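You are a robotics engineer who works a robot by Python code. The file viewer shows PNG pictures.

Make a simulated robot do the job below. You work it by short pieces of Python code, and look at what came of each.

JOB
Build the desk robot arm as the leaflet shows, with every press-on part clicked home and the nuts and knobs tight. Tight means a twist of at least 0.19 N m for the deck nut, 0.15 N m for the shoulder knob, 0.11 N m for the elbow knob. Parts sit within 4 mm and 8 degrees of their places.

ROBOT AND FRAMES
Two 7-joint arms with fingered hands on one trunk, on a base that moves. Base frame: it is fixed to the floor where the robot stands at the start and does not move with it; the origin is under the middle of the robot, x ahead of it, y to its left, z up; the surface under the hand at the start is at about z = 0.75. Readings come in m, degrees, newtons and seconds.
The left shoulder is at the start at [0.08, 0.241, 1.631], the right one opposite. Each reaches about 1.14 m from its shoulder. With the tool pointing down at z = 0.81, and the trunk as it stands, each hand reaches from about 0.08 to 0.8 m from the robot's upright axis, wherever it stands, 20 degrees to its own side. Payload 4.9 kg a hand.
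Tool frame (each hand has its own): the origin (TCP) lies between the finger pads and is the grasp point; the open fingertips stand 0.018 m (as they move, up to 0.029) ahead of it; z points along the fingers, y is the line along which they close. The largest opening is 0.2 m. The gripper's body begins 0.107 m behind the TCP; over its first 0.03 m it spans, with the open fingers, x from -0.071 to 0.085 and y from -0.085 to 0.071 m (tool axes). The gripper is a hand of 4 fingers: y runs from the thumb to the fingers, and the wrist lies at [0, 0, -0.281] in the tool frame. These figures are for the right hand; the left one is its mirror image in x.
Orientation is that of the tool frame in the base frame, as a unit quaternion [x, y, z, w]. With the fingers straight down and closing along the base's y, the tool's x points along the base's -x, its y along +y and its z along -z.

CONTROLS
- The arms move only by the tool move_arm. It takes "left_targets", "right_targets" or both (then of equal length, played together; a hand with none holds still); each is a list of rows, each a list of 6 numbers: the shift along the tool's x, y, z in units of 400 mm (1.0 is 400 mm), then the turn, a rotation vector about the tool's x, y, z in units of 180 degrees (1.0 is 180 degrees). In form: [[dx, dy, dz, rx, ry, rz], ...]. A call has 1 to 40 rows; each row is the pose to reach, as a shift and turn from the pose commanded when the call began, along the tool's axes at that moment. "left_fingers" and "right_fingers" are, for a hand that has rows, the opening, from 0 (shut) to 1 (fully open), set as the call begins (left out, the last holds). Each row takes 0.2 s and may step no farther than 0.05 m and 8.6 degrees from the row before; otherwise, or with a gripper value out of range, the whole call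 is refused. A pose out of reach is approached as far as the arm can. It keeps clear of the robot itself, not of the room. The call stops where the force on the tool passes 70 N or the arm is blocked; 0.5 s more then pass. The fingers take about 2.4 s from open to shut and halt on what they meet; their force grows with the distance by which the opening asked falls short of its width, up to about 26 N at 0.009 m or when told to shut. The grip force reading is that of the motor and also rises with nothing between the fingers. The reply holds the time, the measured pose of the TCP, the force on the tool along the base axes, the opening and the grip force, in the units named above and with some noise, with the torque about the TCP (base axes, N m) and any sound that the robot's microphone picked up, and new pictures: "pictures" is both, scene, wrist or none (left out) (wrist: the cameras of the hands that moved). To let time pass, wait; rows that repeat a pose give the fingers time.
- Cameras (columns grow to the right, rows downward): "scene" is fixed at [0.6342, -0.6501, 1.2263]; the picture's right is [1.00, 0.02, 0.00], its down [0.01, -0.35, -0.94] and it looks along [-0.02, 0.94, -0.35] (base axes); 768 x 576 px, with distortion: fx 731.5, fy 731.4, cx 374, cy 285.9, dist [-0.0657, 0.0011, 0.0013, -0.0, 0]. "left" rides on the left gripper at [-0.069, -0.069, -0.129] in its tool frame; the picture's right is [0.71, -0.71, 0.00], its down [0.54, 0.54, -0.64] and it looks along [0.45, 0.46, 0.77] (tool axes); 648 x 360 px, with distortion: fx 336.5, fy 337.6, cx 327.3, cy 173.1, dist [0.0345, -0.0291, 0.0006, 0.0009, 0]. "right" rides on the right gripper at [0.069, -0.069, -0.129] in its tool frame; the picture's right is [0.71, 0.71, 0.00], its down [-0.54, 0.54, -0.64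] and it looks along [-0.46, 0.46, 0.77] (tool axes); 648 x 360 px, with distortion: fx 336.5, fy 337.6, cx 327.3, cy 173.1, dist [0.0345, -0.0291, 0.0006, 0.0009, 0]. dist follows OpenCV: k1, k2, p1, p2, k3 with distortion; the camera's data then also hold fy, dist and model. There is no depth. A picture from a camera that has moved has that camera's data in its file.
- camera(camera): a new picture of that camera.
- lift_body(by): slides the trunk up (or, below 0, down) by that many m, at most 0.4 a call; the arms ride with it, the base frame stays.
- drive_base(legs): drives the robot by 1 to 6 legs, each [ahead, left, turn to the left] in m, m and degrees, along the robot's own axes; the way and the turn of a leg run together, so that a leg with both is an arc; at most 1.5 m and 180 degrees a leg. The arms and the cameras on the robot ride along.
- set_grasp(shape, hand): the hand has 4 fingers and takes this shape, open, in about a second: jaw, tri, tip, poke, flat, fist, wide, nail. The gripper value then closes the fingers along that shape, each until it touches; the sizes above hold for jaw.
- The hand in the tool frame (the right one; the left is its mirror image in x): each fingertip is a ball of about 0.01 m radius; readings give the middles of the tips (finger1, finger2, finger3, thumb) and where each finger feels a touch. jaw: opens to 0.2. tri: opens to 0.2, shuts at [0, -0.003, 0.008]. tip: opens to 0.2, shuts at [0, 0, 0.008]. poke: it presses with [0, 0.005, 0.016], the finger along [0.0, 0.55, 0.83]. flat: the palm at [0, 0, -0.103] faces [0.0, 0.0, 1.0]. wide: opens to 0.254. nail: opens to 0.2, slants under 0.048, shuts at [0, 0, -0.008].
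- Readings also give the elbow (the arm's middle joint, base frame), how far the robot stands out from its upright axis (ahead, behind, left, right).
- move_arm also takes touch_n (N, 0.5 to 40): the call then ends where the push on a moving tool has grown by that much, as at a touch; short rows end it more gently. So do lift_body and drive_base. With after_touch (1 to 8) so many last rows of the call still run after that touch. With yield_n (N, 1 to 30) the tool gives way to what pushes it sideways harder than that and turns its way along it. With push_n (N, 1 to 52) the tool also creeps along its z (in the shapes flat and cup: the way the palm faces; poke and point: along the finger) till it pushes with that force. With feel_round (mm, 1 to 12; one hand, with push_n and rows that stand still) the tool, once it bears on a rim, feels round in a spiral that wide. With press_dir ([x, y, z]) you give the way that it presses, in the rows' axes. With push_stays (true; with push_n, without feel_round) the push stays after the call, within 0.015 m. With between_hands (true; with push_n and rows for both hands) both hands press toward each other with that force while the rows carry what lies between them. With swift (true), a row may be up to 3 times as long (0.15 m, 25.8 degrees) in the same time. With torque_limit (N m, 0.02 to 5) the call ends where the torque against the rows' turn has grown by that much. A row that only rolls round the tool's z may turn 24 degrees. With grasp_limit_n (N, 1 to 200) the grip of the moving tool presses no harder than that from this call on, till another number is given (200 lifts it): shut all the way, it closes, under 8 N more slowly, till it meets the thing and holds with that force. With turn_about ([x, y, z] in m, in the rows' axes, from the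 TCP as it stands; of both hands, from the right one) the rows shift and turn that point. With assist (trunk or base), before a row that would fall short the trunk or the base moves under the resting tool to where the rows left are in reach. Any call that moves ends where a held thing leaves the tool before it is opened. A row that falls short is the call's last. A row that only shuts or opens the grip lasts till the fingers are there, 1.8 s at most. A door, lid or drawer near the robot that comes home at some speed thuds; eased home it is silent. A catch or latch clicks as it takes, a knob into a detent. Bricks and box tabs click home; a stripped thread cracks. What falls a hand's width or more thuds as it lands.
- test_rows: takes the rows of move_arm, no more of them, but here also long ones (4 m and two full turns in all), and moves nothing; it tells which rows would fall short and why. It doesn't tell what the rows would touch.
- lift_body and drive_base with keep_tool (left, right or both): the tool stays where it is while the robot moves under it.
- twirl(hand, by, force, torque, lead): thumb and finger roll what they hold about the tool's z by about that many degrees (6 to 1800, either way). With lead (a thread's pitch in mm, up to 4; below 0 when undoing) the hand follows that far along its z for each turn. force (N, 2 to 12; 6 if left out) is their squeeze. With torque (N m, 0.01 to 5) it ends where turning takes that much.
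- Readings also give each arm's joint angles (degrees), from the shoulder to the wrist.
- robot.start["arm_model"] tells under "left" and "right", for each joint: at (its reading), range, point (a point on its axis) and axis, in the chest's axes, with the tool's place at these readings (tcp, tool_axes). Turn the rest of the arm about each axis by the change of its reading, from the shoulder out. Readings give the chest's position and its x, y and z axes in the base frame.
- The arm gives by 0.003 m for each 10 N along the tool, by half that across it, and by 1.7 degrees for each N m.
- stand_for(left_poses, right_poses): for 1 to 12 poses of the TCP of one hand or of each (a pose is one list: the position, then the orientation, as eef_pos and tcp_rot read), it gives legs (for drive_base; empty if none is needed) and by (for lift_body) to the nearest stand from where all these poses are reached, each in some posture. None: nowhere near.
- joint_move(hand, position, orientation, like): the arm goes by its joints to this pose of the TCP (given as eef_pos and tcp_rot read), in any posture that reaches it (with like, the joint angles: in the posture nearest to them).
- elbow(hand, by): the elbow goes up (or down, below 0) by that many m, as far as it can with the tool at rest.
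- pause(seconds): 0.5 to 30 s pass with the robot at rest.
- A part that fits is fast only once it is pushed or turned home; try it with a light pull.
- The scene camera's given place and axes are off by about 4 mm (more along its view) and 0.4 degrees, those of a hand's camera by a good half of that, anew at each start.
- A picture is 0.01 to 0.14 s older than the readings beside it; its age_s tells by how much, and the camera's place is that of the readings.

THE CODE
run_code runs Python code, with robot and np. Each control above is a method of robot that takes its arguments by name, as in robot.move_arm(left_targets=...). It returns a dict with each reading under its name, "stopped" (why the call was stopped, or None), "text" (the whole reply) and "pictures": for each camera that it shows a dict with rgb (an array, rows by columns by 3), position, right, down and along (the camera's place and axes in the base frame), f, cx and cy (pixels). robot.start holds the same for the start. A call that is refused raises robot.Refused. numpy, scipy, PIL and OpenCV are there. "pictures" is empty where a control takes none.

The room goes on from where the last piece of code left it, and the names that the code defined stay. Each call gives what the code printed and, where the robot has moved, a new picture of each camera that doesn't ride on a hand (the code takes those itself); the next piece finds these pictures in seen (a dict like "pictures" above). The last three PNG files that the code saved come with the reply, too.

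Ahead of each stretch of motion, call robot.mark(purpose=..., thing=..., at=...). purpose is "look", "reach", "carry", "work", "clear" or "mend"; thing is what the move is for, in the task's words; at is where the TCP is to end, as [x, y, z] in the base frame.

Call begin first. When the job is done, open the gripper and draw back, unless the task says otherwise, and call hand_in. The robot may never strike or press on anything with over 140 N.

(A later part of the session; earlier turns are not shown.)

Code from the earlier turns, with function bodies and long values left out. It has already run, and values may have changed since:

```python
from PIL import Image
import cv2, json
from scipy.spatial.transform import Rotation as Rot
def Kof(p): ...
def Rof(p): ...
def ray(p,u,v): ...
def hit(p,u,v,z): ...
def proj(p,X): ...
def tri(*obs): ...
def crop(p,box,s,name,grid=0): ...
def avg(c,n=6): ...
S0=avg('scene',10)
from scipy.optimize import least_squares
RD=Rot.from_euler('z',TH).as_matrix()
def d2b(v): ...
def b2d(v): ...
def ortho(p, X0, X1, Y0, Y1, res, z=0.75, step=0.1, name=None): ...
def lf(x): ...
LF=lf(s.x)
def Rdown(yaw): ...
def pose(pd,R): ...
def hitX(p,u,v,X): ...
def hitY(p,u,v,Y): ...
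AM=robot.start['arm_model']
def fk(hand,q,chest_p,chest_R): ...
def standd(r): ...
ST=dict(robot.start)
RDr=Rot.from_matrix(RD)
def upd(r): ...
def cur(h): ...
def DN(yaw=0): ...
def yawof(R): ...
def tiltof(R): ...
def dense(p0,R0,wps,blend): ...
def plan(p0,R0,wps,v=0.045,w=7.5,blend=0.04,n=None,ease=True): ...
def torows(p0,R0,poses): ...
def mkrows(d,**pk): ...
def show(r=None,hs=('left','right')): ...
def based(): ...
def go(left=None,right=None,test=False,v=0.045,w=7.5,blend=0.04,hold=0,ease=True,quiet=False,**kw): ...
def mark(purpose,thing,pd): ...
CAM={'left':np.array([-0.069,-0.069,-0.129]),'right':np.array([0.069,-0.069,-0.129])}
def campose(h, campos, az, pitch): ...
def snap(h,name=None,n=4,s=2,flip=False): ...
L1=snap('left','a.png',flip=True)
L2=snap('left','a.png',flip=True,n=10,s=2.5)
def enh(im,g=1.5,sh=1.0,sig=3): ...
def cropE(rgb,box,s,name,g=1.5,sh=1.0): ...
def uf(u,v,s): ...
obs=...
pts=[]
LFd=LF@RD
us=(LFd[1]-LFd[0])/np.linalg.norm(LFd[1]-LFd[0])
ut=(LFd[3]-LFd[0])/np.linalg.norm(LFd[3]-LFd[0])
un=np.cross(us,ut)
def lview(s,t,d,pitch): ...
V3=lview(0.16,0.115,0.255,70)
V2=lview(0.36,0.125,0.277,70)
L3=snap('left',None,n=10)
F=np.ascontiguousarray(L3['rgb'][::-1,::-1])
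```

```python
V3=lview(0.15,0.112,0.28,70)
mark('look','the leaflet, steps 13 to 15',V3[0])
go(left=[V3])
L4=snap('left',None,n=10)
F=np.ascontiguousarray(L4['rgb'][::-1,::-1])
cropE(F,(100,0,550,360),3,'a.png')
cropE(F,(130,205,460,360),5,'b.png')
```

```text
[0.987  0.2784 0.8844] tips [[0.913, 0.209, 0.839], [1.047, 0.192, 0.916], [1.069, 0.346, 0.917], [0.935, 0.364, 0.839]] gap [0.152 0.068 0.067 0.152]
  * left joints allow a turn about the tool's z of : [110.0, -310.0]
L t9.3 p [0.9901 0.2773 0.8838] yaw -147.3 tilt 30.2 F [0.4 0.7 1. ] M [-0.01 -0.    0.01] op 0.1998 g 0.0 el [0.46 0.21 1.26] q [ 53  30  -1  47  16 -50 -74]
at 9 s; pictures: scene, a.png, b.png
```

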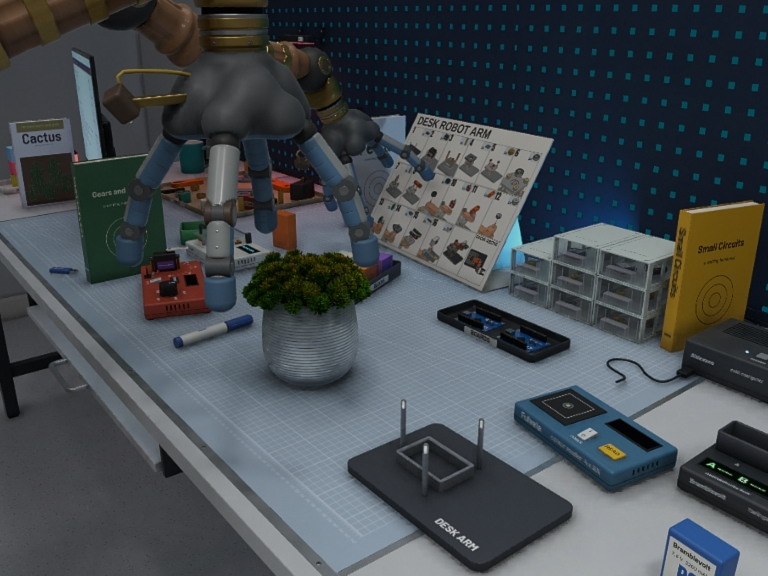

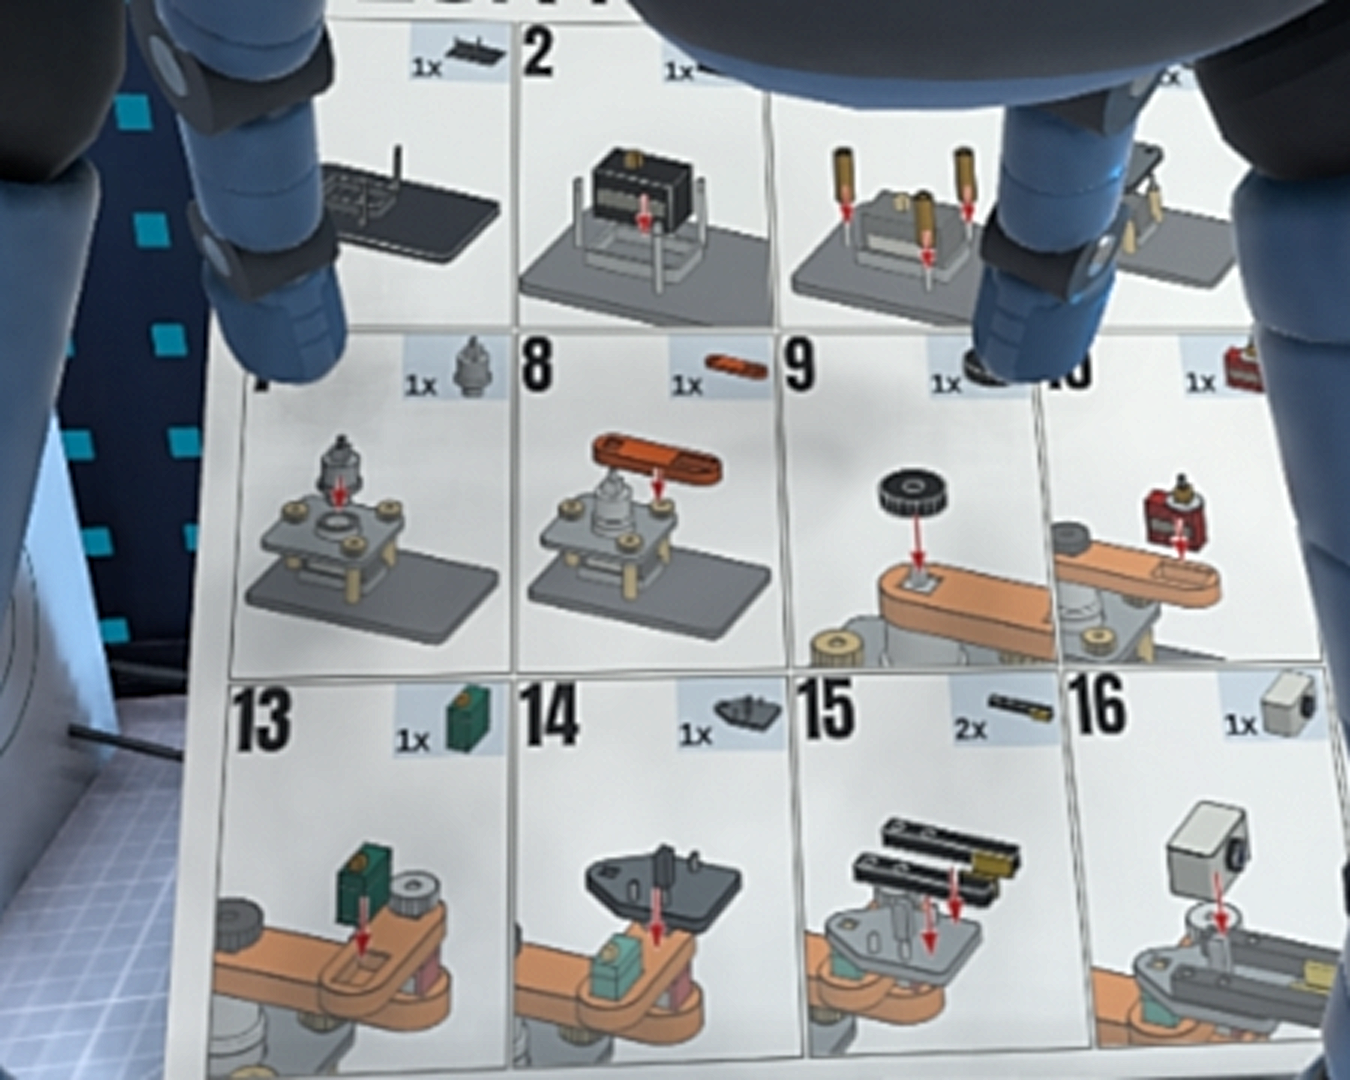

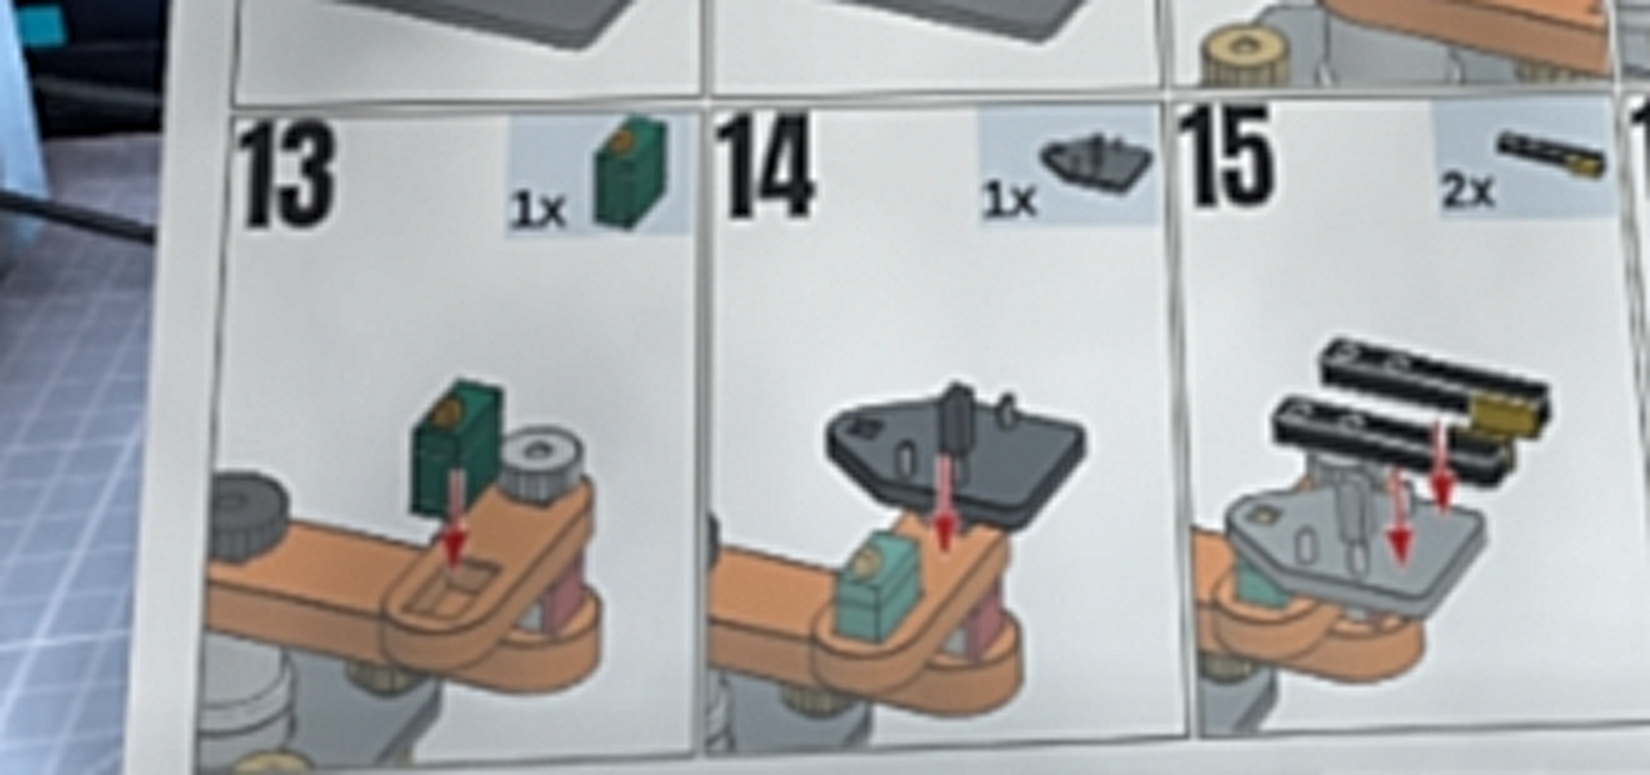

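```python
p,R=cur('left')
Wm=campose('left',(0.87,0.27,1.2),113,70)
Wa=(p+np.array([-0.05,0.0,0.09]),R)
print(Wm[0],yawof(Wm[1]))
r=go(left=[Wa,Wm],test=True)
if 'every row' in r['text']:
    mark('look','the monitor in front of the parts tray',Wm[0])
    go(left=[Wa,Wm])
    L5=snap('left','a.png',flip=True)
ps=[robot.camera(camera='left')['pictures']['left'] for i in range(6)]
print(np.std([q['position'] for q in ps],0),np.std([q['along'] for q in ps],0))
print(ST['chest position'],ST['stands out'])
```

```text
[0.8117 0.4071 1.1371] -26.082825692251205
21 every row is in reach
  * left joints allow a turn about the tool's z of : [210.0, -140.0]
L t13.7 p [0.8098 0.4032 1.1372] yaw -25.9 tilt 30.4 F [-0.1 -0.2  0.1] M [-0.01 -0.   -0.01] op 0.1998 g 0.1 el [0.47 0.17 1.27] q [  43   31   11   82  -39 -112   40]
[0. 0. 0.] [0. 0. 0.]
[0.0049, 0.0041, 1.6307] [0.617, 0.3, 0.936, 0.339]
at 14 s; pictures: scene, a.png
```

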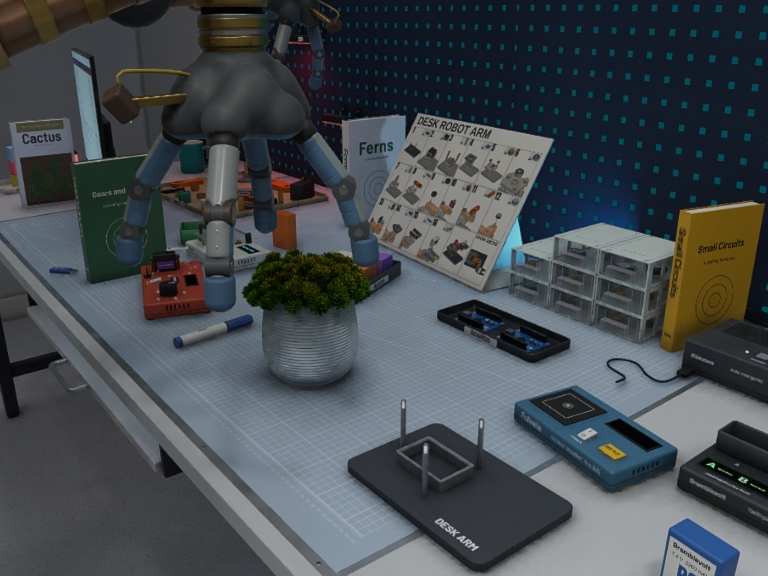

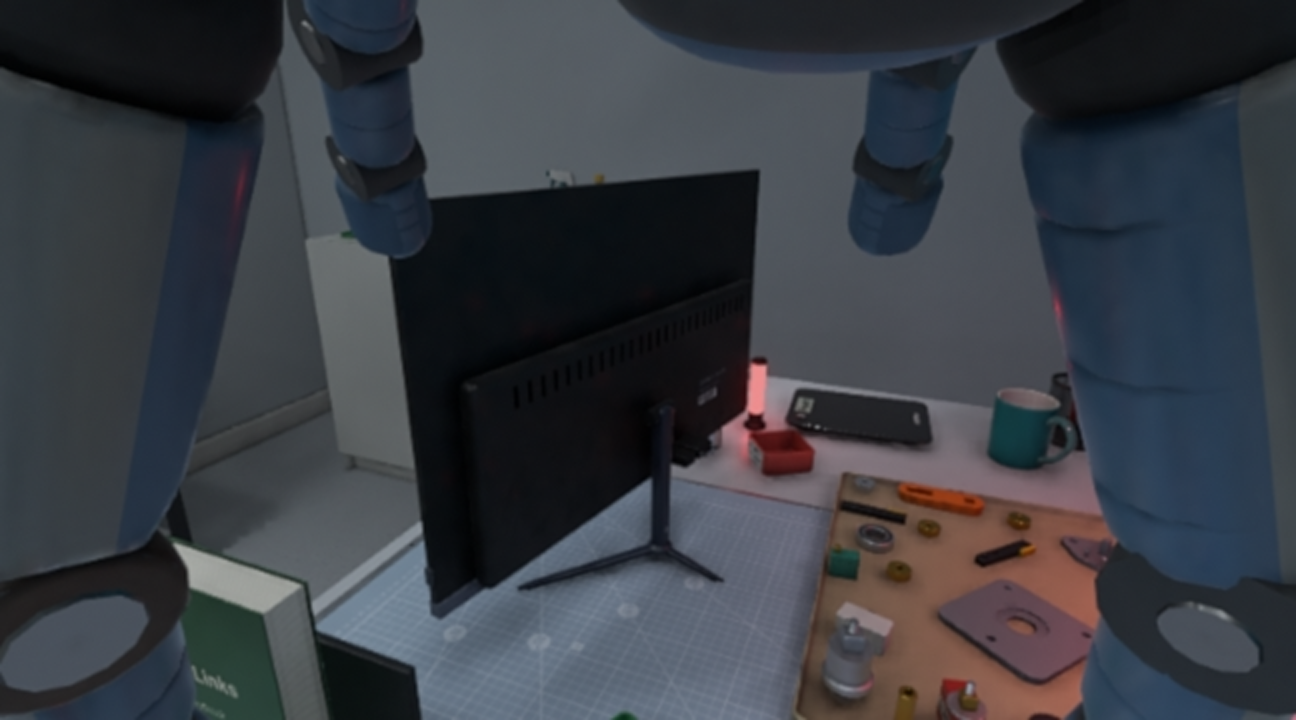

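```python
S1=avg('scene',6)
crop(S1,(50,30,130,170),7,'a.png',10)
crop(S1,(260,0,400,140),7,'b.png',10)
for p in (L1,L2,L3,L4,L5):
    pt,Rt=p['tcp'];print(Rt.inv().apply(b2d(p['position'])-pt),Rt.inv().apply(b2d(p['along'])),Rt.inv().apply(b2d(p['right'])))
X,r=tri((L5,*uf(759,170,2)),(S1,73,47));print(b2d(X),r)
for uv in[(433,615),(392,260),(432,199),(470,383),(483,585)]:
    print(uv,[hitX(L5,*uf(*uv,2),X).round(3) for X in(0.5,0.53,0.56)])
print([hitX(S1,93,53,X).round(3) for X in(0.5,0.53,0.56)])
for uv in[(775,262),(858,308),(875,285),(683,58),(715,60)]:
    print(uv,[hitX(L1,*uf(*uv,2),X).round(3) for X in(1.17,1.2,1.245)])
```

```text
[-0.0706 -0.0696 -0.1292] [0.4557 0.4545 0.7653] [ 0.7071 -0.7071 -0.0011]
[-0.069  -0.0691 -0.1304] [0.4572 0.4542 0.7646] [ 0.7067 -0.7075 -0.0022]
[-0.0697 -0.0684 -0.1285] [0.4538 0.457  0.765 ] [ 0.708  -0.7062  0.0018]
[-0.0694 -0.0682 -0.1308] [0.4575 0.4539 0.7647] [ 0.7066 -0.7076 -0.0028]
[-0.0683 -0.0681 -0.1296] [0.4543 0.456  0.7653] [ 0.7072 -0.7069  0.0014]
[0.6544 1.1528 1.159 ] [0.0042 0.0042]
(433, 615) [array([0.5  , 0.658, 0.786]), array([0.53 , 0.626, 0.82 ]), array([0.56 , 0.594, 0.854])]
(392, 260) [array([0.5  , 0.658, 1.108]), array([0.53 , 0.626, 1.116]), array([0.56 , 0.594, 1.123])]
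(432, 199) [array([0.5  , 0.709, 1.148]), array([0.53 , 0.673, 1.152]), array([0.56 , 0.637, 1.157])]
(470, 383) [array([0.5  , 0.737, 0.983]), array([0.53 , 0.698, 1.001]), array([0.56 , 0.66 , 1.019])]
(483, 585) [array([0.5  , 0.732, 0.768]), array([0.53 , 0.694, 0.803]), array([0.56 , 0.656, 0.838])]
[array([0.5  , 0.464, 1.173]), array([0.53 , 0.565, 1.169]), array([0.56 , 0.666, 1.165])]
(775, 262) [array([1.17 , 0.765, 0.978]), array([1.2  , 0.801, 0.962]), array([1.245, 0.855, 0.939])]
(858, 308) [array([1.17 , 0.645, 0.971]), array([1.2  , 0.673, 0.955]), array([1.245, 0.715, 0.931])]
(875, 285) [array([1.17 , 0.63 , 0.997]), array([1.2  , 0.657, 0.983]), array([1.245, 0.698, 0.962])]
(683, 58) [array([1.17 , 0.957, 1.157]), array([1.2  , 1.007, 1.154]), array([1.245, 1.081, 1.149])]
(715, 60) [array([1.17 , 0.893, 1.158]), array([1.2  , 0.938, 1.155]), array([1.245, 1.006, 1.15 ])]
at 14 s; pictures: a.png, b.png
```

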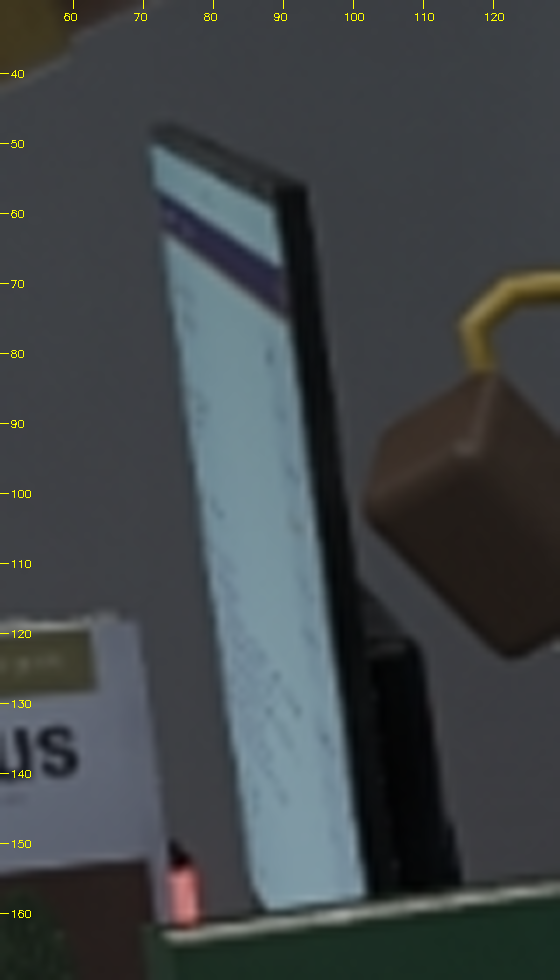

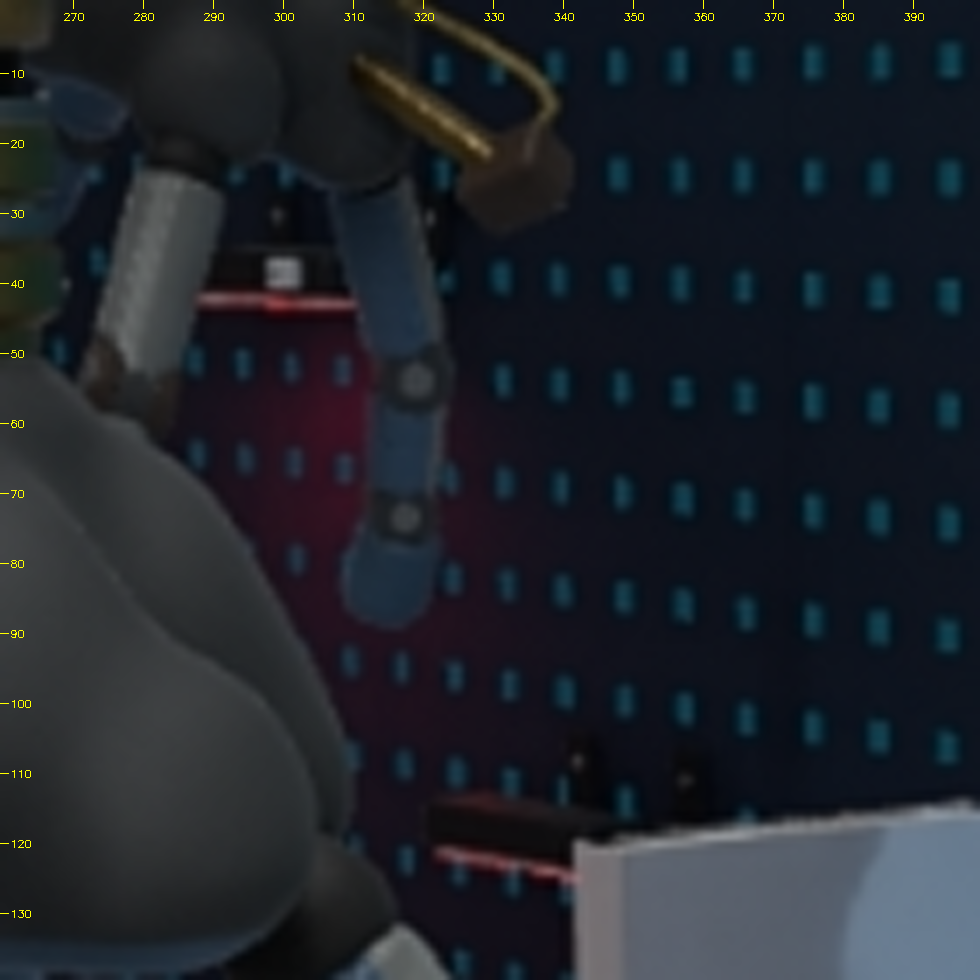

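```python
def chest_of(X,Y,hd,z):
    R=Rot.from_euler('z',hd,degrees=True).as_matrix();return np.array([X,Y,z])+R@[0.004,0.003,0],R
def chest_now(): return b2d(ST['chest position']),RD.T@np.array(ST['chest axes']).T
def swivel(h,pts):
    s,e,w=pts[1],pts[3],pts[5];a=(w-s)/np.linalg.norm(w-s);dn=np.array([0,0,-1.]);dn=dn-a*(a@dn);dn/=np.linalg.norm(dn)
    out=np.cross(a,dn)*(1 if h=='left' else -1)
    return np.degrees(np.arctan2((e-s)@out,(e-s)@dn))
def ik(h,p,R,sw,ch,q0=None):
    rg=np.array(AM[h]['range']);Rm=R.as_matrix();sg=1 if h=='left' else -1
    def f(q):
        pts,Rt=fk(h,q,*ch);return np.r_[(pts[-1]-p)*100,Rot.from_matrix(Rt@Rm.T).as_rotvec()*30,((swivel(h,pts)-sw+180)%360-180)*0.05]
    best=None
    seeds=[q0] if q0 is not None else [[sg*a,70,b,70,c,d,e] for a in(60,) for b in(-100,100) for c in(-40,40) for d in(-40,40) for e in(-90,90)]
    for s in seeds:
        r=least_squares(f,np.clip(s,rg[:,0]+1,rg[:,1]-1),bounds=(rg[:,0],rg[:,1]),max_nfev=60)
        sc=r.cost*100+abs(r.x[4])*1e-3
        if best is None or sc<best[0]: best=(sc,r)
    return best[1].x,np.sqrt(2*best[1].cost)
# obstacles as boxes: (centre, half sizes, yaw)
OB={'monitor':((0.60,0.885,0.96),(0.03,0.285,0.208),-12),'green':((0.525,0.485,0.865),(0.095,0.045,0.118),0),'cactus':((0.57,1.2,0.86),(0.1,0.06,0.12),0),
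    'wall':((1.345,0.5,1.2),(0.1,2,0.6),0),'bar1':((1.22,0.73,0.97),(0.035,0.085,0.025),0),'bar2':((1.22,0.96,1.17),(0.035,0.085,0.03),0),'ferns':((1.13,0.49,0.875),(0.11,0.05,0.128),0),
    'leaflet':((1.13,0.19,0.885),(0.1,0.24,0.14),-7),'plant':((0.6,-0.08,0.84),(0.085,0.085,0.09),0),'mug':((1.04,1.29,0.8),(0.08,0.05,0.055),0),'lamp':((0.66,1.24,0.8),(0.03,0.03,0.07),0),'orange':((0.86,0.42,0.79),(0.03,0.03,0.045),0)}
def clear(h,pts,Rt,opn=0.12):
    S=[];
    for a,b,r in((pts[0],pts[1],.09),(pts[1],pts[3],.062),(pts[3],pts[5],.055),(pts[5],pts[7]-Rt[:,2]*.19,.05)):
        for t in np.linspace(0,1,9): S.append(np.r_[a+(b-a)*t,r])
    for v,r in (((.04,0,-.13),.04),((-.04,0,-.13),.04),((0,.04,-.13),.04),((0,-.04,-.13),.04),(CAM[h],.025),((opn,0,0),.015),((-opn,0,0),.015),((0,opn,0),.015),((0,-opn,0),.015),((0,0,0.02),.03)):
        S.append(np.r_[pts[7]+Rt@np.array(v),r])
    S=np.array(S);out={}
    for k,(c,hs,yw) in OB.items():
        L=(S[:,:3]-c)@Rot.from_euler('z',yw,degrees=True).as_matrix();d=np.linalg.norm(np.maximum(np.abs(L)-hs,0),axis=1)-S[:,3];out[k]=d.min()
    k=min(out,key=out.get);return k,round(out[k],3),round(out['monitor'],3)
parts=dict(servo=(1.12,0.78,.8),spA=(1.015,0.73,.79),spB=(0.9,0.73,.79),spC=(1.13,1.14,.79),deck=(1,0.905,.77),nut1=(1.015,1.11,.77),nut2=(0.915,1.05,.77),nut3=(0.89,0.945,.77),bear=(0.86,1,.77),hub=(0.86,0.77,.79),upper=(1.125,0.93,.77),bknob=(1.01,0.77,.77),red=(0.95,0.75,.78),fore=(0.93,1.13,.77),sknob=(0.835,1.13,.77),green=(0.835,0.93,.78),palm=(1.1,1.07,.78),f1=(0.995,1.03,.77),f2=(0.85,1.06,.77),cam=(0.86,0.84,.78))
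ch=chest_of(0.28,0.82,-15,1.42)
Q0={}
for h,sw in(('left',120),('right',100)):
    q,e=ik(h,np.array([0.95,1.0 if h=='left' else .75,0.85]),DN(-60 if h=='left' else 30),sw,ch);Q0[h]=q;print(h,q.round(),e)
    for k,p in parts.items():
        q,e=ik(h,np.array(p),DN(-60 if h=='left' else 30),sw,ch,Q0[h]);pts,Rt=fk(h,q,*ch)
        print('  ',k,q.round(),'err %.2f'%e,clear(h,pts,Rt,0.05),pts[3].round(2))
```

```text
left [  52.   91. -131.  102.   81.  -50.   98.] 8.954919638315509e-12
   servo [  16.   78. -126.   48.  107.  -55.   76.] err 0.00 ('bar1', np.float64(-0.006), np.float64(0.122)) [0.85 1.   1.31]
   spA [  17.   81. -129.   69.   96.  -51.   99.] err 0.00 ('ferns', np.float64(0.075), np.float64(0.137)) [0.86 1.01 1.33]
   spB [  19.   84. -132.   90.   83.  -48.  121.] err 0.00 ('ferns', np.float64(0.145), np.float64(0.15)) [0.86 1.03 1.35]
   spC [  47.   79. -128.   56.  103.  -53.   53.] err 0.00 ('wall', np.float64(0.04), np.float64(0.112)) [0.81 1.23 1.31]
   deck [  36.   82. -132.   83.   86.  -47.   96.] err 0.00 ('monitor', np.float64(0.131), np.float64(0.131)) [0.84 1.16 1.33]
   nut1 [  56.   82. -132.   82.   87.  -48.   75.] err 0.00 ('mug', np.float64(0.065), np.float64(0.136)) [0.77 1.3  1.33]
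   nut2 [  57.   84. -136.  100.   72.  -47.   98.] err 0.00 ('monitor', np.float64(0.102), np.float64(0.102)) [0.77 1.31 1.34]
   nut3 [  45.   84. -136.  102.   69.  -47.  113.] err 0.00 ('monitor', np.float64(0.116), np.float64(0.116)) [0.82 1.23 1.34]
   bear [  53.   84. -138.  107.   64.  -48.  112.] err 0.00 ('monitor', np.float64(0.082), np.float64(0.082)) [0.78 1.28 1.34]
   hub [  24.   85. -134.   99.   75.  -48.  128.] err 0.00 ('monitor', np.float64(0.152), np.float64(0.152)) [0.86 1.07 1.36]
   upper [  30.   77. -128.   54.  103.  -52.   70.] err 0.00 ('wall', np.float64(0.045), np.float64(0.11)) [0.84 1.11 1.3 ]
   bknob [  21.   80. -130.   72.   93.  -49.   99.] err 0.00 ('bar1', np.float64(0.107), np.float64(0.13)) [0.86 1.05 1.32]
   red [  21.   83. -131.   83.   87.  -48.  111.] err 0.00 ('ferns', np.float64(0.125), np.float64(0.141)) [0.86 1.05 1.34]
   fore [  64.   83. -135.   96.   75.  -47.   85.] err 0.00 ('mug', np.float64(0.061), np.float64(0.11)) [0.73 1.35 1.34]
   sknob [  71.   84. -139.  109.   62.  -48.   97.] err 0.00 ('monitor', np.float64(0.059), np.float64(0.059)) [0.69 1.39 1.34]
   green [  45.   85. -138.  110.   63.  -48.  124.] err 0.00 ('monitor', np.float64(0.101), np.float64(0.101)) [0.82 1.23 1.35]
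   palm [  45.   80. -129.   65.   98.  -51.   65.] err 0.00 ('bar2', np.float64(0.064), np.float64(0.117)) [0.81 1.22 1.32]
   f1 [  50.   82. -133.   86.   83.  -47.   87.] err 0.00 ('monitor', np.float64(0.132), np.float64(0.132)) [0.8  1.26 1.33]
   f2 [  62.   84. -139.  109.   62.  -48.  106.] err 0.00 ('monitor', np.float64(0.063), np.float64(0.063)) [0.74 1.34 1.34]
   cam [  32.   85. -136.  103.   70.  -47.  126.] err 0.00 ('monitor', np.float64(0.147), np.float64(0.147)) [0.85 1.14 1.35]
right [   5.   77. -112.   73.   83.  -66.  -63.] 2.4954937296445083e-11
   servo [ -25.   71. -130.   11.  126.  -59. -100.] err 4.05 ('bar1', np.float64(0.029), np.float64(0.058)) [0.7  0.67 1.25]
   spA [  -3.   71. -110.   49.   87.  -63.  -79.] err 0.00 ('ferns', np.float64(0.075), np.float64(0.091)) [0.71 0.52 1.26]
   spB [   9.   73. -116.   79.   77.  -62.  -58.] err 0.00 ('monitor', np.float64(0.135), np.float64(0.135)) [0.7  0.43 1.27]
   spC [ -44.   70. -103.   11.   96.  -50.  -78.] err 16.10 ('monitor', np.float64(0.03), np.float64(0.03)) [0.64 0.8  1.26]
   deck [ -35.   66. -107.   11.  102.  -63.  -88.] err 0.05 ('monitor', np.float64(0.023), np.float64(0.023)) [0.66 0.74 1.23]
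   nut1 [ -47.   69. -126.   11.  121.  -53.  -77.] err 8.51 ('monitor', np.float64(0.009), np.float64(0.009)) [0.62 0.81 1.24]
   nut2 [ -48.   67. -113.   11.  108.  -62.  -76.] err 0.32 ('monitor', np.float64(-0.006), np.float64(-0.006)) [0.62 0.82 1.23]
   nut3 [ -19.   70. -112.   57.   84.  -61.  -54.] err 0.00 ('monitor', np.float64(0.068), np.float64(0.068)) [0.71 0.63 1.25]
   bear [ -25.   70. -111.   55.   84.  -61.  -50.] err 0.00 ('monitor', np.float64(0.06), np.float64(0.06)) [0.7  0.68 1.25]
   hub [   7.   73. -117.   84.   74.  -62.  -50.] err 0.00 ('monitor', np.float64(0.129), np.float64(0.129)) [0.7  0.44 1.27]
   upper [ -34.   70. -129.   11.  124.  -53.  -91.] err 8.82 ('monitor', np.float64(0.037), np.float64(0.037)) [0.67 0.73 1.24]
   bknob [  -9.   69. -109.   43.   88.  -62.  -79.] err 0.00 ('monitor', np.float64(0.07), np.float64(0.07)) [0.71 0.56 1.25]
   red [   2.   71. -113.   65.   81.  -62.  -66.] err 0.00 ('monitor', np.float64(0.106), np.float64(0.106)) [0.71 0.48 1.26]
   fore [ -52.   69. -126.   11.  121.  -57.  -73.] err 4.71 ('monitor', np.float64(-0.011), np.float64(-0.011)) [0.6  0.84 1.24]
   sknob [ -53.   66. -104.   17.   96.  -63.  -64.] err 0.00 ('monitor', np.float64(-0.031), np.float64(-0.031)) [0.59 0.85 1.23]
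   green [ -13.   72. -115.   72.   78.  -62.  -43.] err 0.00 ('monitor', np.float64(0.08), np.float64(0.08)) [0.72 0.59 1.26]
   palm [ -42.   69. -111.   11.  105.  -52.  -81.] err 11.67 ('monitor', np.float64(0.026), np.float64(0.026)) [0.65 0.79 1.25]
   f1 [ -44.   69. -136.   11.  132.  -57.  -82.] err 4.05 ('monitor', np.float64(0.009), np.float64(0.009)) [0.64 0.79 1.23]
   f2 [ -34.   69. -109.   44.   88.  -62.  -53.] err 0.00 ('monitor', np.float64(0.042), np.float64(0.042)) [0.67 0.74 1.25]
   cam [  -2.   72. -116.   77.   76.  -62.  -48.] err 0.00 ('monitor', np.float64(0.098), np.float64(0.098)) [0.71 0.51 1.27]
at 14 s; pictures: none, as the robot has not moved
```

```python
TS=(0.27,0.80,-15.);AS=(0.05,-0.17,-15.);ZC=1.42
ch=chest_of(*TS,ZC)
TP={'left':(np.array([0.90,1.05,1.06]),DN(-120)),'right':(np.array([0.84,0.60,1.06]),DN(0))}
QT={}
for h,sw in(('left',115),('right',100)):
    q,e=ik(h,*TP[h],sw,ch,Q0[h]);QT[h]=q;pts,Rt=fk(h,q,*ch);print(h,q.round(),e,clear(h,pts,Rt,0.15),pts[3])
    q0=np.array(ST[h+'_joint angles'])
    for t in np.linspace(0,1,7):
        pts,Rt=fk(h,q0+(q-q0)*t,*chest_now());print('   ',pts[7].round(2),'tilt %.0f'%np.degrees(np.arccos(-Rt[2,2])),pts[3].round(2),clear(h,pts,Rt,0.15))
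for t in np.linspace(0,1,9):
    c=chest_of(*(np.array([0,0,-38.3])*(1-t)+np.array(TS)*t),ZC)
    print([clear(h,*fk(h,QT[h],*c),0.15) for h in QT])
```

```text
left [  71.  105. -112.  121.   93.  -64.   31.] 1.7711212203116537e-11 ('monitor', np.float64(0.071), np.float64(0.071)) [0.6838 1.3536 1.5228]
    [0.81 0.41 1.14] tilt 30 [0.48 0.17 1.27] ('leaflet', np.float64(0.112), np.float64(0.17))
    [1.   0.28 1.34] tilt 35 [0.55 0.19 1.33] ('wall', np.float64(0.12), np.float64(0.383))
    [1.07 0.1  1.53] tilt 52 [0.6  0.21 1.41] ('wall', np.float64(0.076), np.float64(0.393))
    [ 1.02 -0.09  1.6 ] tilt 58 [0.63 0.25 1.49] ('wall', np.float64(0.136), np.float64(0.417))
    [ 0.91 -0.2   1.52] tilt 48 [0.64 0.28 1.57] ('wall', np.float64(0.223), np.float64(0.454))
    [ 0.8  -0.16  1.38] tilt 26 [0.63 0.31 1.65] ('wall', np.float64(0.31), np.float64(0.501))
code17:10: RuntimeWarning: invalid value encountered in arccos
  pts,Rt=fk(h,q0+(q-q0)*t,*chest_now());print('   ',pts[7].round(2),'tilt %.0f'%np.degrees(np.arccos(-Rt[2,2])),pts[3].round(2),clear(h,pts,Rt,0.15))
    [ 0.68 -0.02  1.27] tilt nan [0.6  0.34 1.73] ('plant', np.float64(0.288), np.float64(0.495))
right [  31.   93. -103.  110.   88.  -77.  -26.] 5.027211730997941e-14 ('ferns', np.float64(0.073), np.float64(0.102)) [0.6266 0.2563 1.4329]
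    [ 0.39 -0.31  1.02] tilt nan [-0.01 -0.25  1.19] ('plant', np.float64(0.082), np.float64(0.777))
    [ 0.54 -0.25  1.16] tilt 20 [ 0.09 -0.3   1.22] ('plant', np.float64(0.195), np.float64(0.711))
    [ 0.61 -0.21  1.28] tilt 31 [ 0.16 -0.37  1.28] ('plant', np.float64(0.284), np.float64(0.687))
    [ 0.63 -0.19  1.35] tilt 34 [ 0.2  -0.45  1.35] ('plant', np.float64(0.341), np.float64(0.68))
    [ 0.6  -0.21  1.35] tilt 28 [ 0.2  -0.53  1.44] ('plant', np.float64(0.354), np.float64(0.688))
    [ 0.54 -0.29  1.31] tilt 15 [ 0.17 -0.6   1.54] ('plant', np.float64(0.35), np.float64(0.743))
    [ 0.44 -0.41  1.27] tilt nan [ 0.11 -0.64  1.64] ('plant', np.float64(0.34), np.float64(0.865))
[('plant', np.float64(0.08), np.float64(0.376)), ('plant', np.float64(0.153), np.float64(0.859))]
[('plant', np.float64(0.116), np.float64(0.313)), ('plant', np.float64(0.115), np.float64(0.731))]
[('green', np.float64(0.098), np.float64(0.236)), ('plant', np.float64(0.08), np.float64(0.604))]
[('green', np.float64(0.075), np.float64(0.132)), ('plant', np.float64(0.08), np.float64(0.482))]
[('monitor', np.float64(0.099), np.float64(0.099)), ('plant', np.float64(0.108), np.float64(0.366))]
[('ferns', np.float64(0.08), np.float64(0.094)), ('plant', np.float64(0.129), np.float64(0.267))]
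[('monitor', np.float64(0.088), np.float64(0.088)), ('green', np.float64(0.097), np.float64(0.207))]
[('monitor', np.float64(0.08), np.float64(0.08)), ('green', np.float64(0.066), np.float64(0.128))]
[('monitor', np.float64(0.071), np.float64(0.071)), ('ferns', np.float64(0.073), np.float64(0.102))]
at 14 s; pictures: none, as the robot has not moved
```

```python
def post(h):
    pts,Rt=fk(h,ST[h+'_joint angles'],*chest_now());return round(swivel(h,pts),1),clear(h,pts,Rt,0.15)
print(post('left'),post('right'))
mark('reach','the parts in the tray (elbow raised over the monitor)',cur('left')[0])
r=upd(robot.elbow(hand='left',by=0.32));show(r);print(post('left'))
```

```text
(np.float64(-5.9), ('leaflet', np.float64(0.112), np.float64(0.17))) (np.float64(0.9), ('plant', np.float64(0.082), np.float64(0.777)))
L t17.9 p [0.8096 0.4034 1.1371] yaw -26.1 tilt 30.4 F [-0.6 -1.6 -0.2] M [0.03 0.03 0.01] op 0.1998 g 0.0 el [ 0.63 -0.01  1.58] q [  14   86  119   82 -124  -47   30]
R t17.9 p [ 0.3921 -0.3053  1.0177] yaw -38.5 tilt 0.2 F [-0.3 -0.  -0.5] M [ 0.07  0.02 -0.02] op 0.2 g 0.1 el [-0.01 -0.26  1.19] q [ -23    5   -8  106    1 -111  -59]
(np.float64(-110.8), ('leaflet', np.float64(0.112), np.float64(0.17)))
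at 18 s; pictures: scene
```

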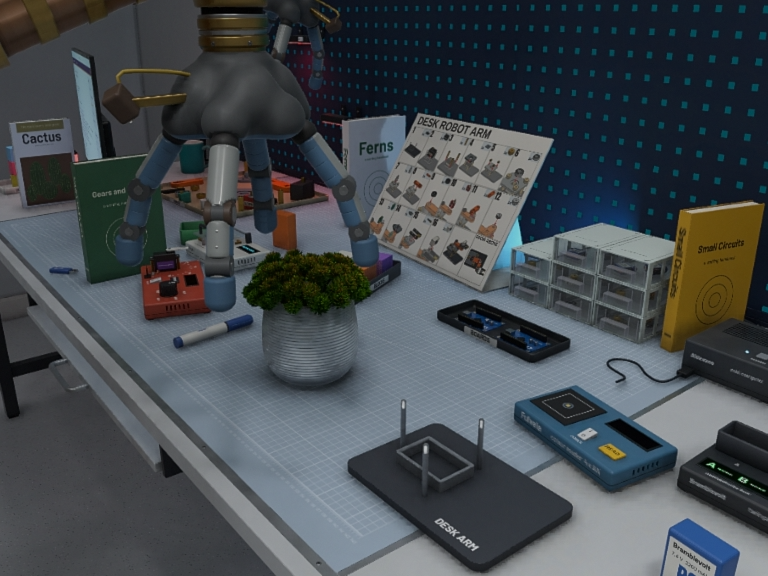

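```python
ch=chest_of(*TS,ZC)
TP={'left':(np.array([0.94,1.05,1.07]),DN(-150)),'right':(np.array([0.84,0.58,1.07]),DN(0))}
def jmove(h,p,R,like):
    return upd(robot.joint_move(hand=h,position=[float(x) for x in d2b(p)],orientation=[float(x) for x in (RDr*R).as_quat()],like=[float(x) for x in like]))
for h,sw in(('left',115),('right',100)):
    q,e=ik(h,*TP[h],sw,ch,QT[h]);QT[h]=q
    pts,Rt=fk(h,q,*chest_now());R=DN(yawof(Rot.from_matrix(Rt)));print(h,q.round(),pts[7],yawof(R))
    mark('reach','the parts in the tray (travelling pose, elbow up)',pts[7])
    try:
        r=jmove(h,pts[7],R,q);show(r,(h,));print(post(h))
    except robot.Refused as ex: print('refused',ex);break
```

```text
left [  69.  105. -111.  114.   96.  -65.   -3.] [ 0.7146 -0.0369  1.2805] -173.35127519325363
L t31.8 p [ 0.7155 -0.0365  1.2814] yaw -173.3 tilt 0.3 F [0.2 0.5 1. ] M [-0.02  0.01  0.02] op 0.1998 g 0.0 el [0.61 0.33 1.71] q [  70  102 -108  115   94  -68   -3]
(np.float64(110.6), ('leaflet', np.float64(0.281), np.float64(0.502)))
right [  33.   93. -102.  110.   89.  -78.  -28.] [ 0.4362 -0.4285  1.2816] -23.345281451521146
R t38.5 p [ 0.4366 -0.4279  1.2823] yaw -23.2 tilt 0.2 F [-0.5 -0.4 -0.1] M [0.   0.   0.04] op 0.2 g 0.1 el [ 0.09 -0.65  1.63] q [ 34  91 -99 112  88 -81 -27]
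(np.float64(96.3), ('plant', np.float64(0.361), np.float64(0.886)))
at 39 s; pictures: scene
```

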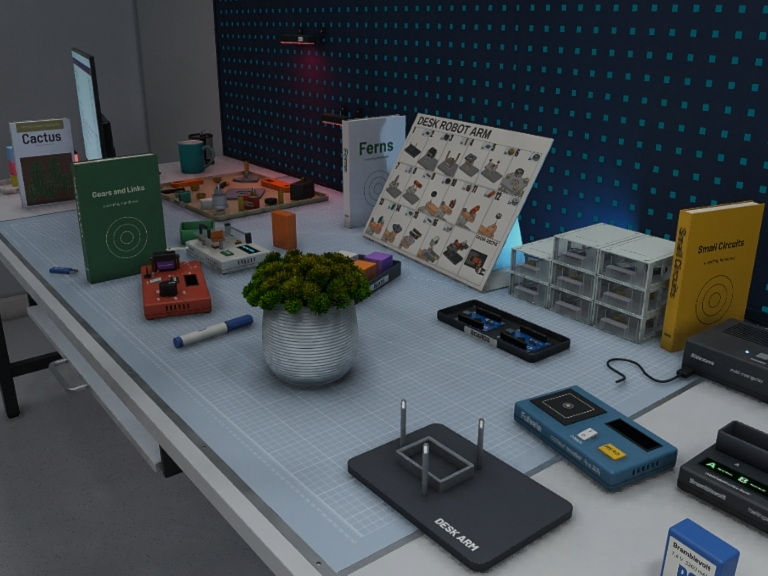

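```python
SREF=avg('scene',10);L6=snap('left');R1=snap('right')
def leg_to(a,b):
    dth=np.radians(b[2]-a[2]);d=Rot.from_euler('z',-a[2],degrees=True).apply([b[0]-a[0],b[1]-a[1],0])
    d=Rot.from_euler('z',-dth/2).apply(d)/np.sinc(dth/2/np.pi)
    return [float(d[0]),float(d[1]),float(np.degrees(dth))]
def drive(*stands,**kw):
    a=based();legs=[]
    for b in stands: legs.append(leg_to(a,b));a=b
    r=upd(robot.drive_base(legs=legs,**kw));show(r);print('base',based().round(4),'chest z',ST['chest position'][2],ST['stands out']);return r
mark('reach','the parts in the tray',(0.86,0.8,1.28))
r=drive((0.19,0.55,-15))
```

```text
L t42.9 p [0.8614 0.7941 1.2798] yaw -150.1 tilt 0.3 F [0.3 0.2 0.1] M [-0.02 -0.02  0.01] op 0.1998 g 0.0 el [0.61 1.1  1.72] q [  70  103 -108  115   94  -68   -3]
R t42.9 p [0.7589 0.3246 1.2821] yaw 0.1 tilt 0.2 F [0.2 0.7 0.2] M [-0.04 -0.03  0.01] op 0.2 g 0.1 el [ 0.53 -0.02  1.63] q [ 34  91 -99 112  88 -81 -28]
base [  0.1896   0.5449 -15.2454] chest z 1.6281 [0.726, 0.3, 0.734, 0.529]
at 43 s; pictures: scene
```

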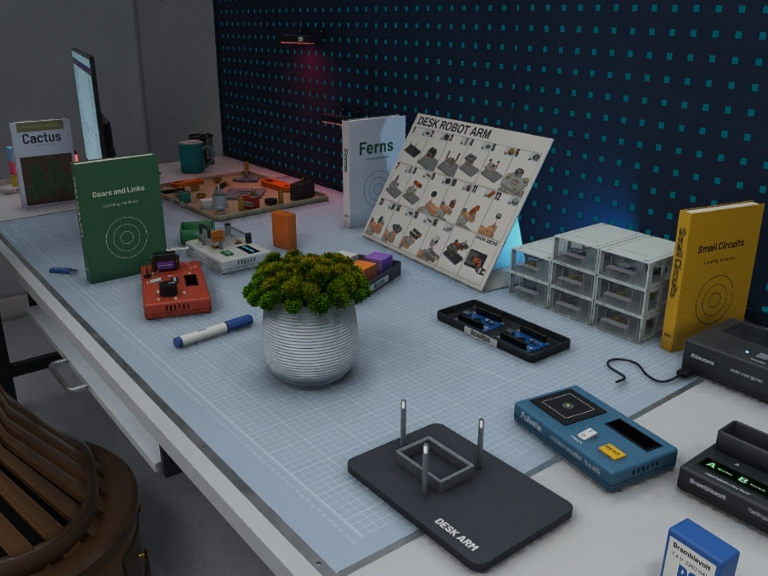

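```python
S2=avg('scene',6)
print(b2d(hit(S2,13,417,0)),b2d(hit(S2,168,477,0)),b2d(hit(S2,138,520,0.2)),b2d(hit(S2,138,520,0.3)))
L7=snap('left','a.png',flip=True);R2=snap('right','b.png',flip=True)
cropE(S2['rgb'],(0,280,260,576),3,'c.png',g=2)
for pd in [(1.12,0.78,0.8),(1.13,1.14,0.8),(1.2,0.9,0.8)]:
    r=robot.stand_for(left_poses=[pose(pd,Rdown(-150))],right_poses=[pose((1.1,0.7,.8),Rdown(0))]);print(r['text'])
    a=based()
    if r.get('legs'):
        for l in r['legs']: a=a+np.r_[Rot.from_euler('z',a[2],degrees=True).apply([l[0],l[1],0])[:2],l[2]]
    print(a)
```

```text
[0.3889 1.4699 0.    ] [0.6766 0.8473 0.    ] [0.4653 0.4479 0.2   ] [0.4292 0.3163 0.3   ]
legs: [[0.15, 0.15, 0.0], [0.0, 0.0, 15.0]]
by: -0.5
[ 0.3737  0.6502 -0.2454]
legs: [[0.075, 0.375, 0.0], [0.0, 0.0, 15.0]]
by: -0.5
[ 0.3605  0.887  -0.2454]
legs: [[0.15, 0.15, 0.0], [0.0, 0.0, 15.0]]
by: -0.5
[ 0.3737  0.6502 -0.2454]
at 43 s; pictures: scene, a.png, b.png, c.png
```

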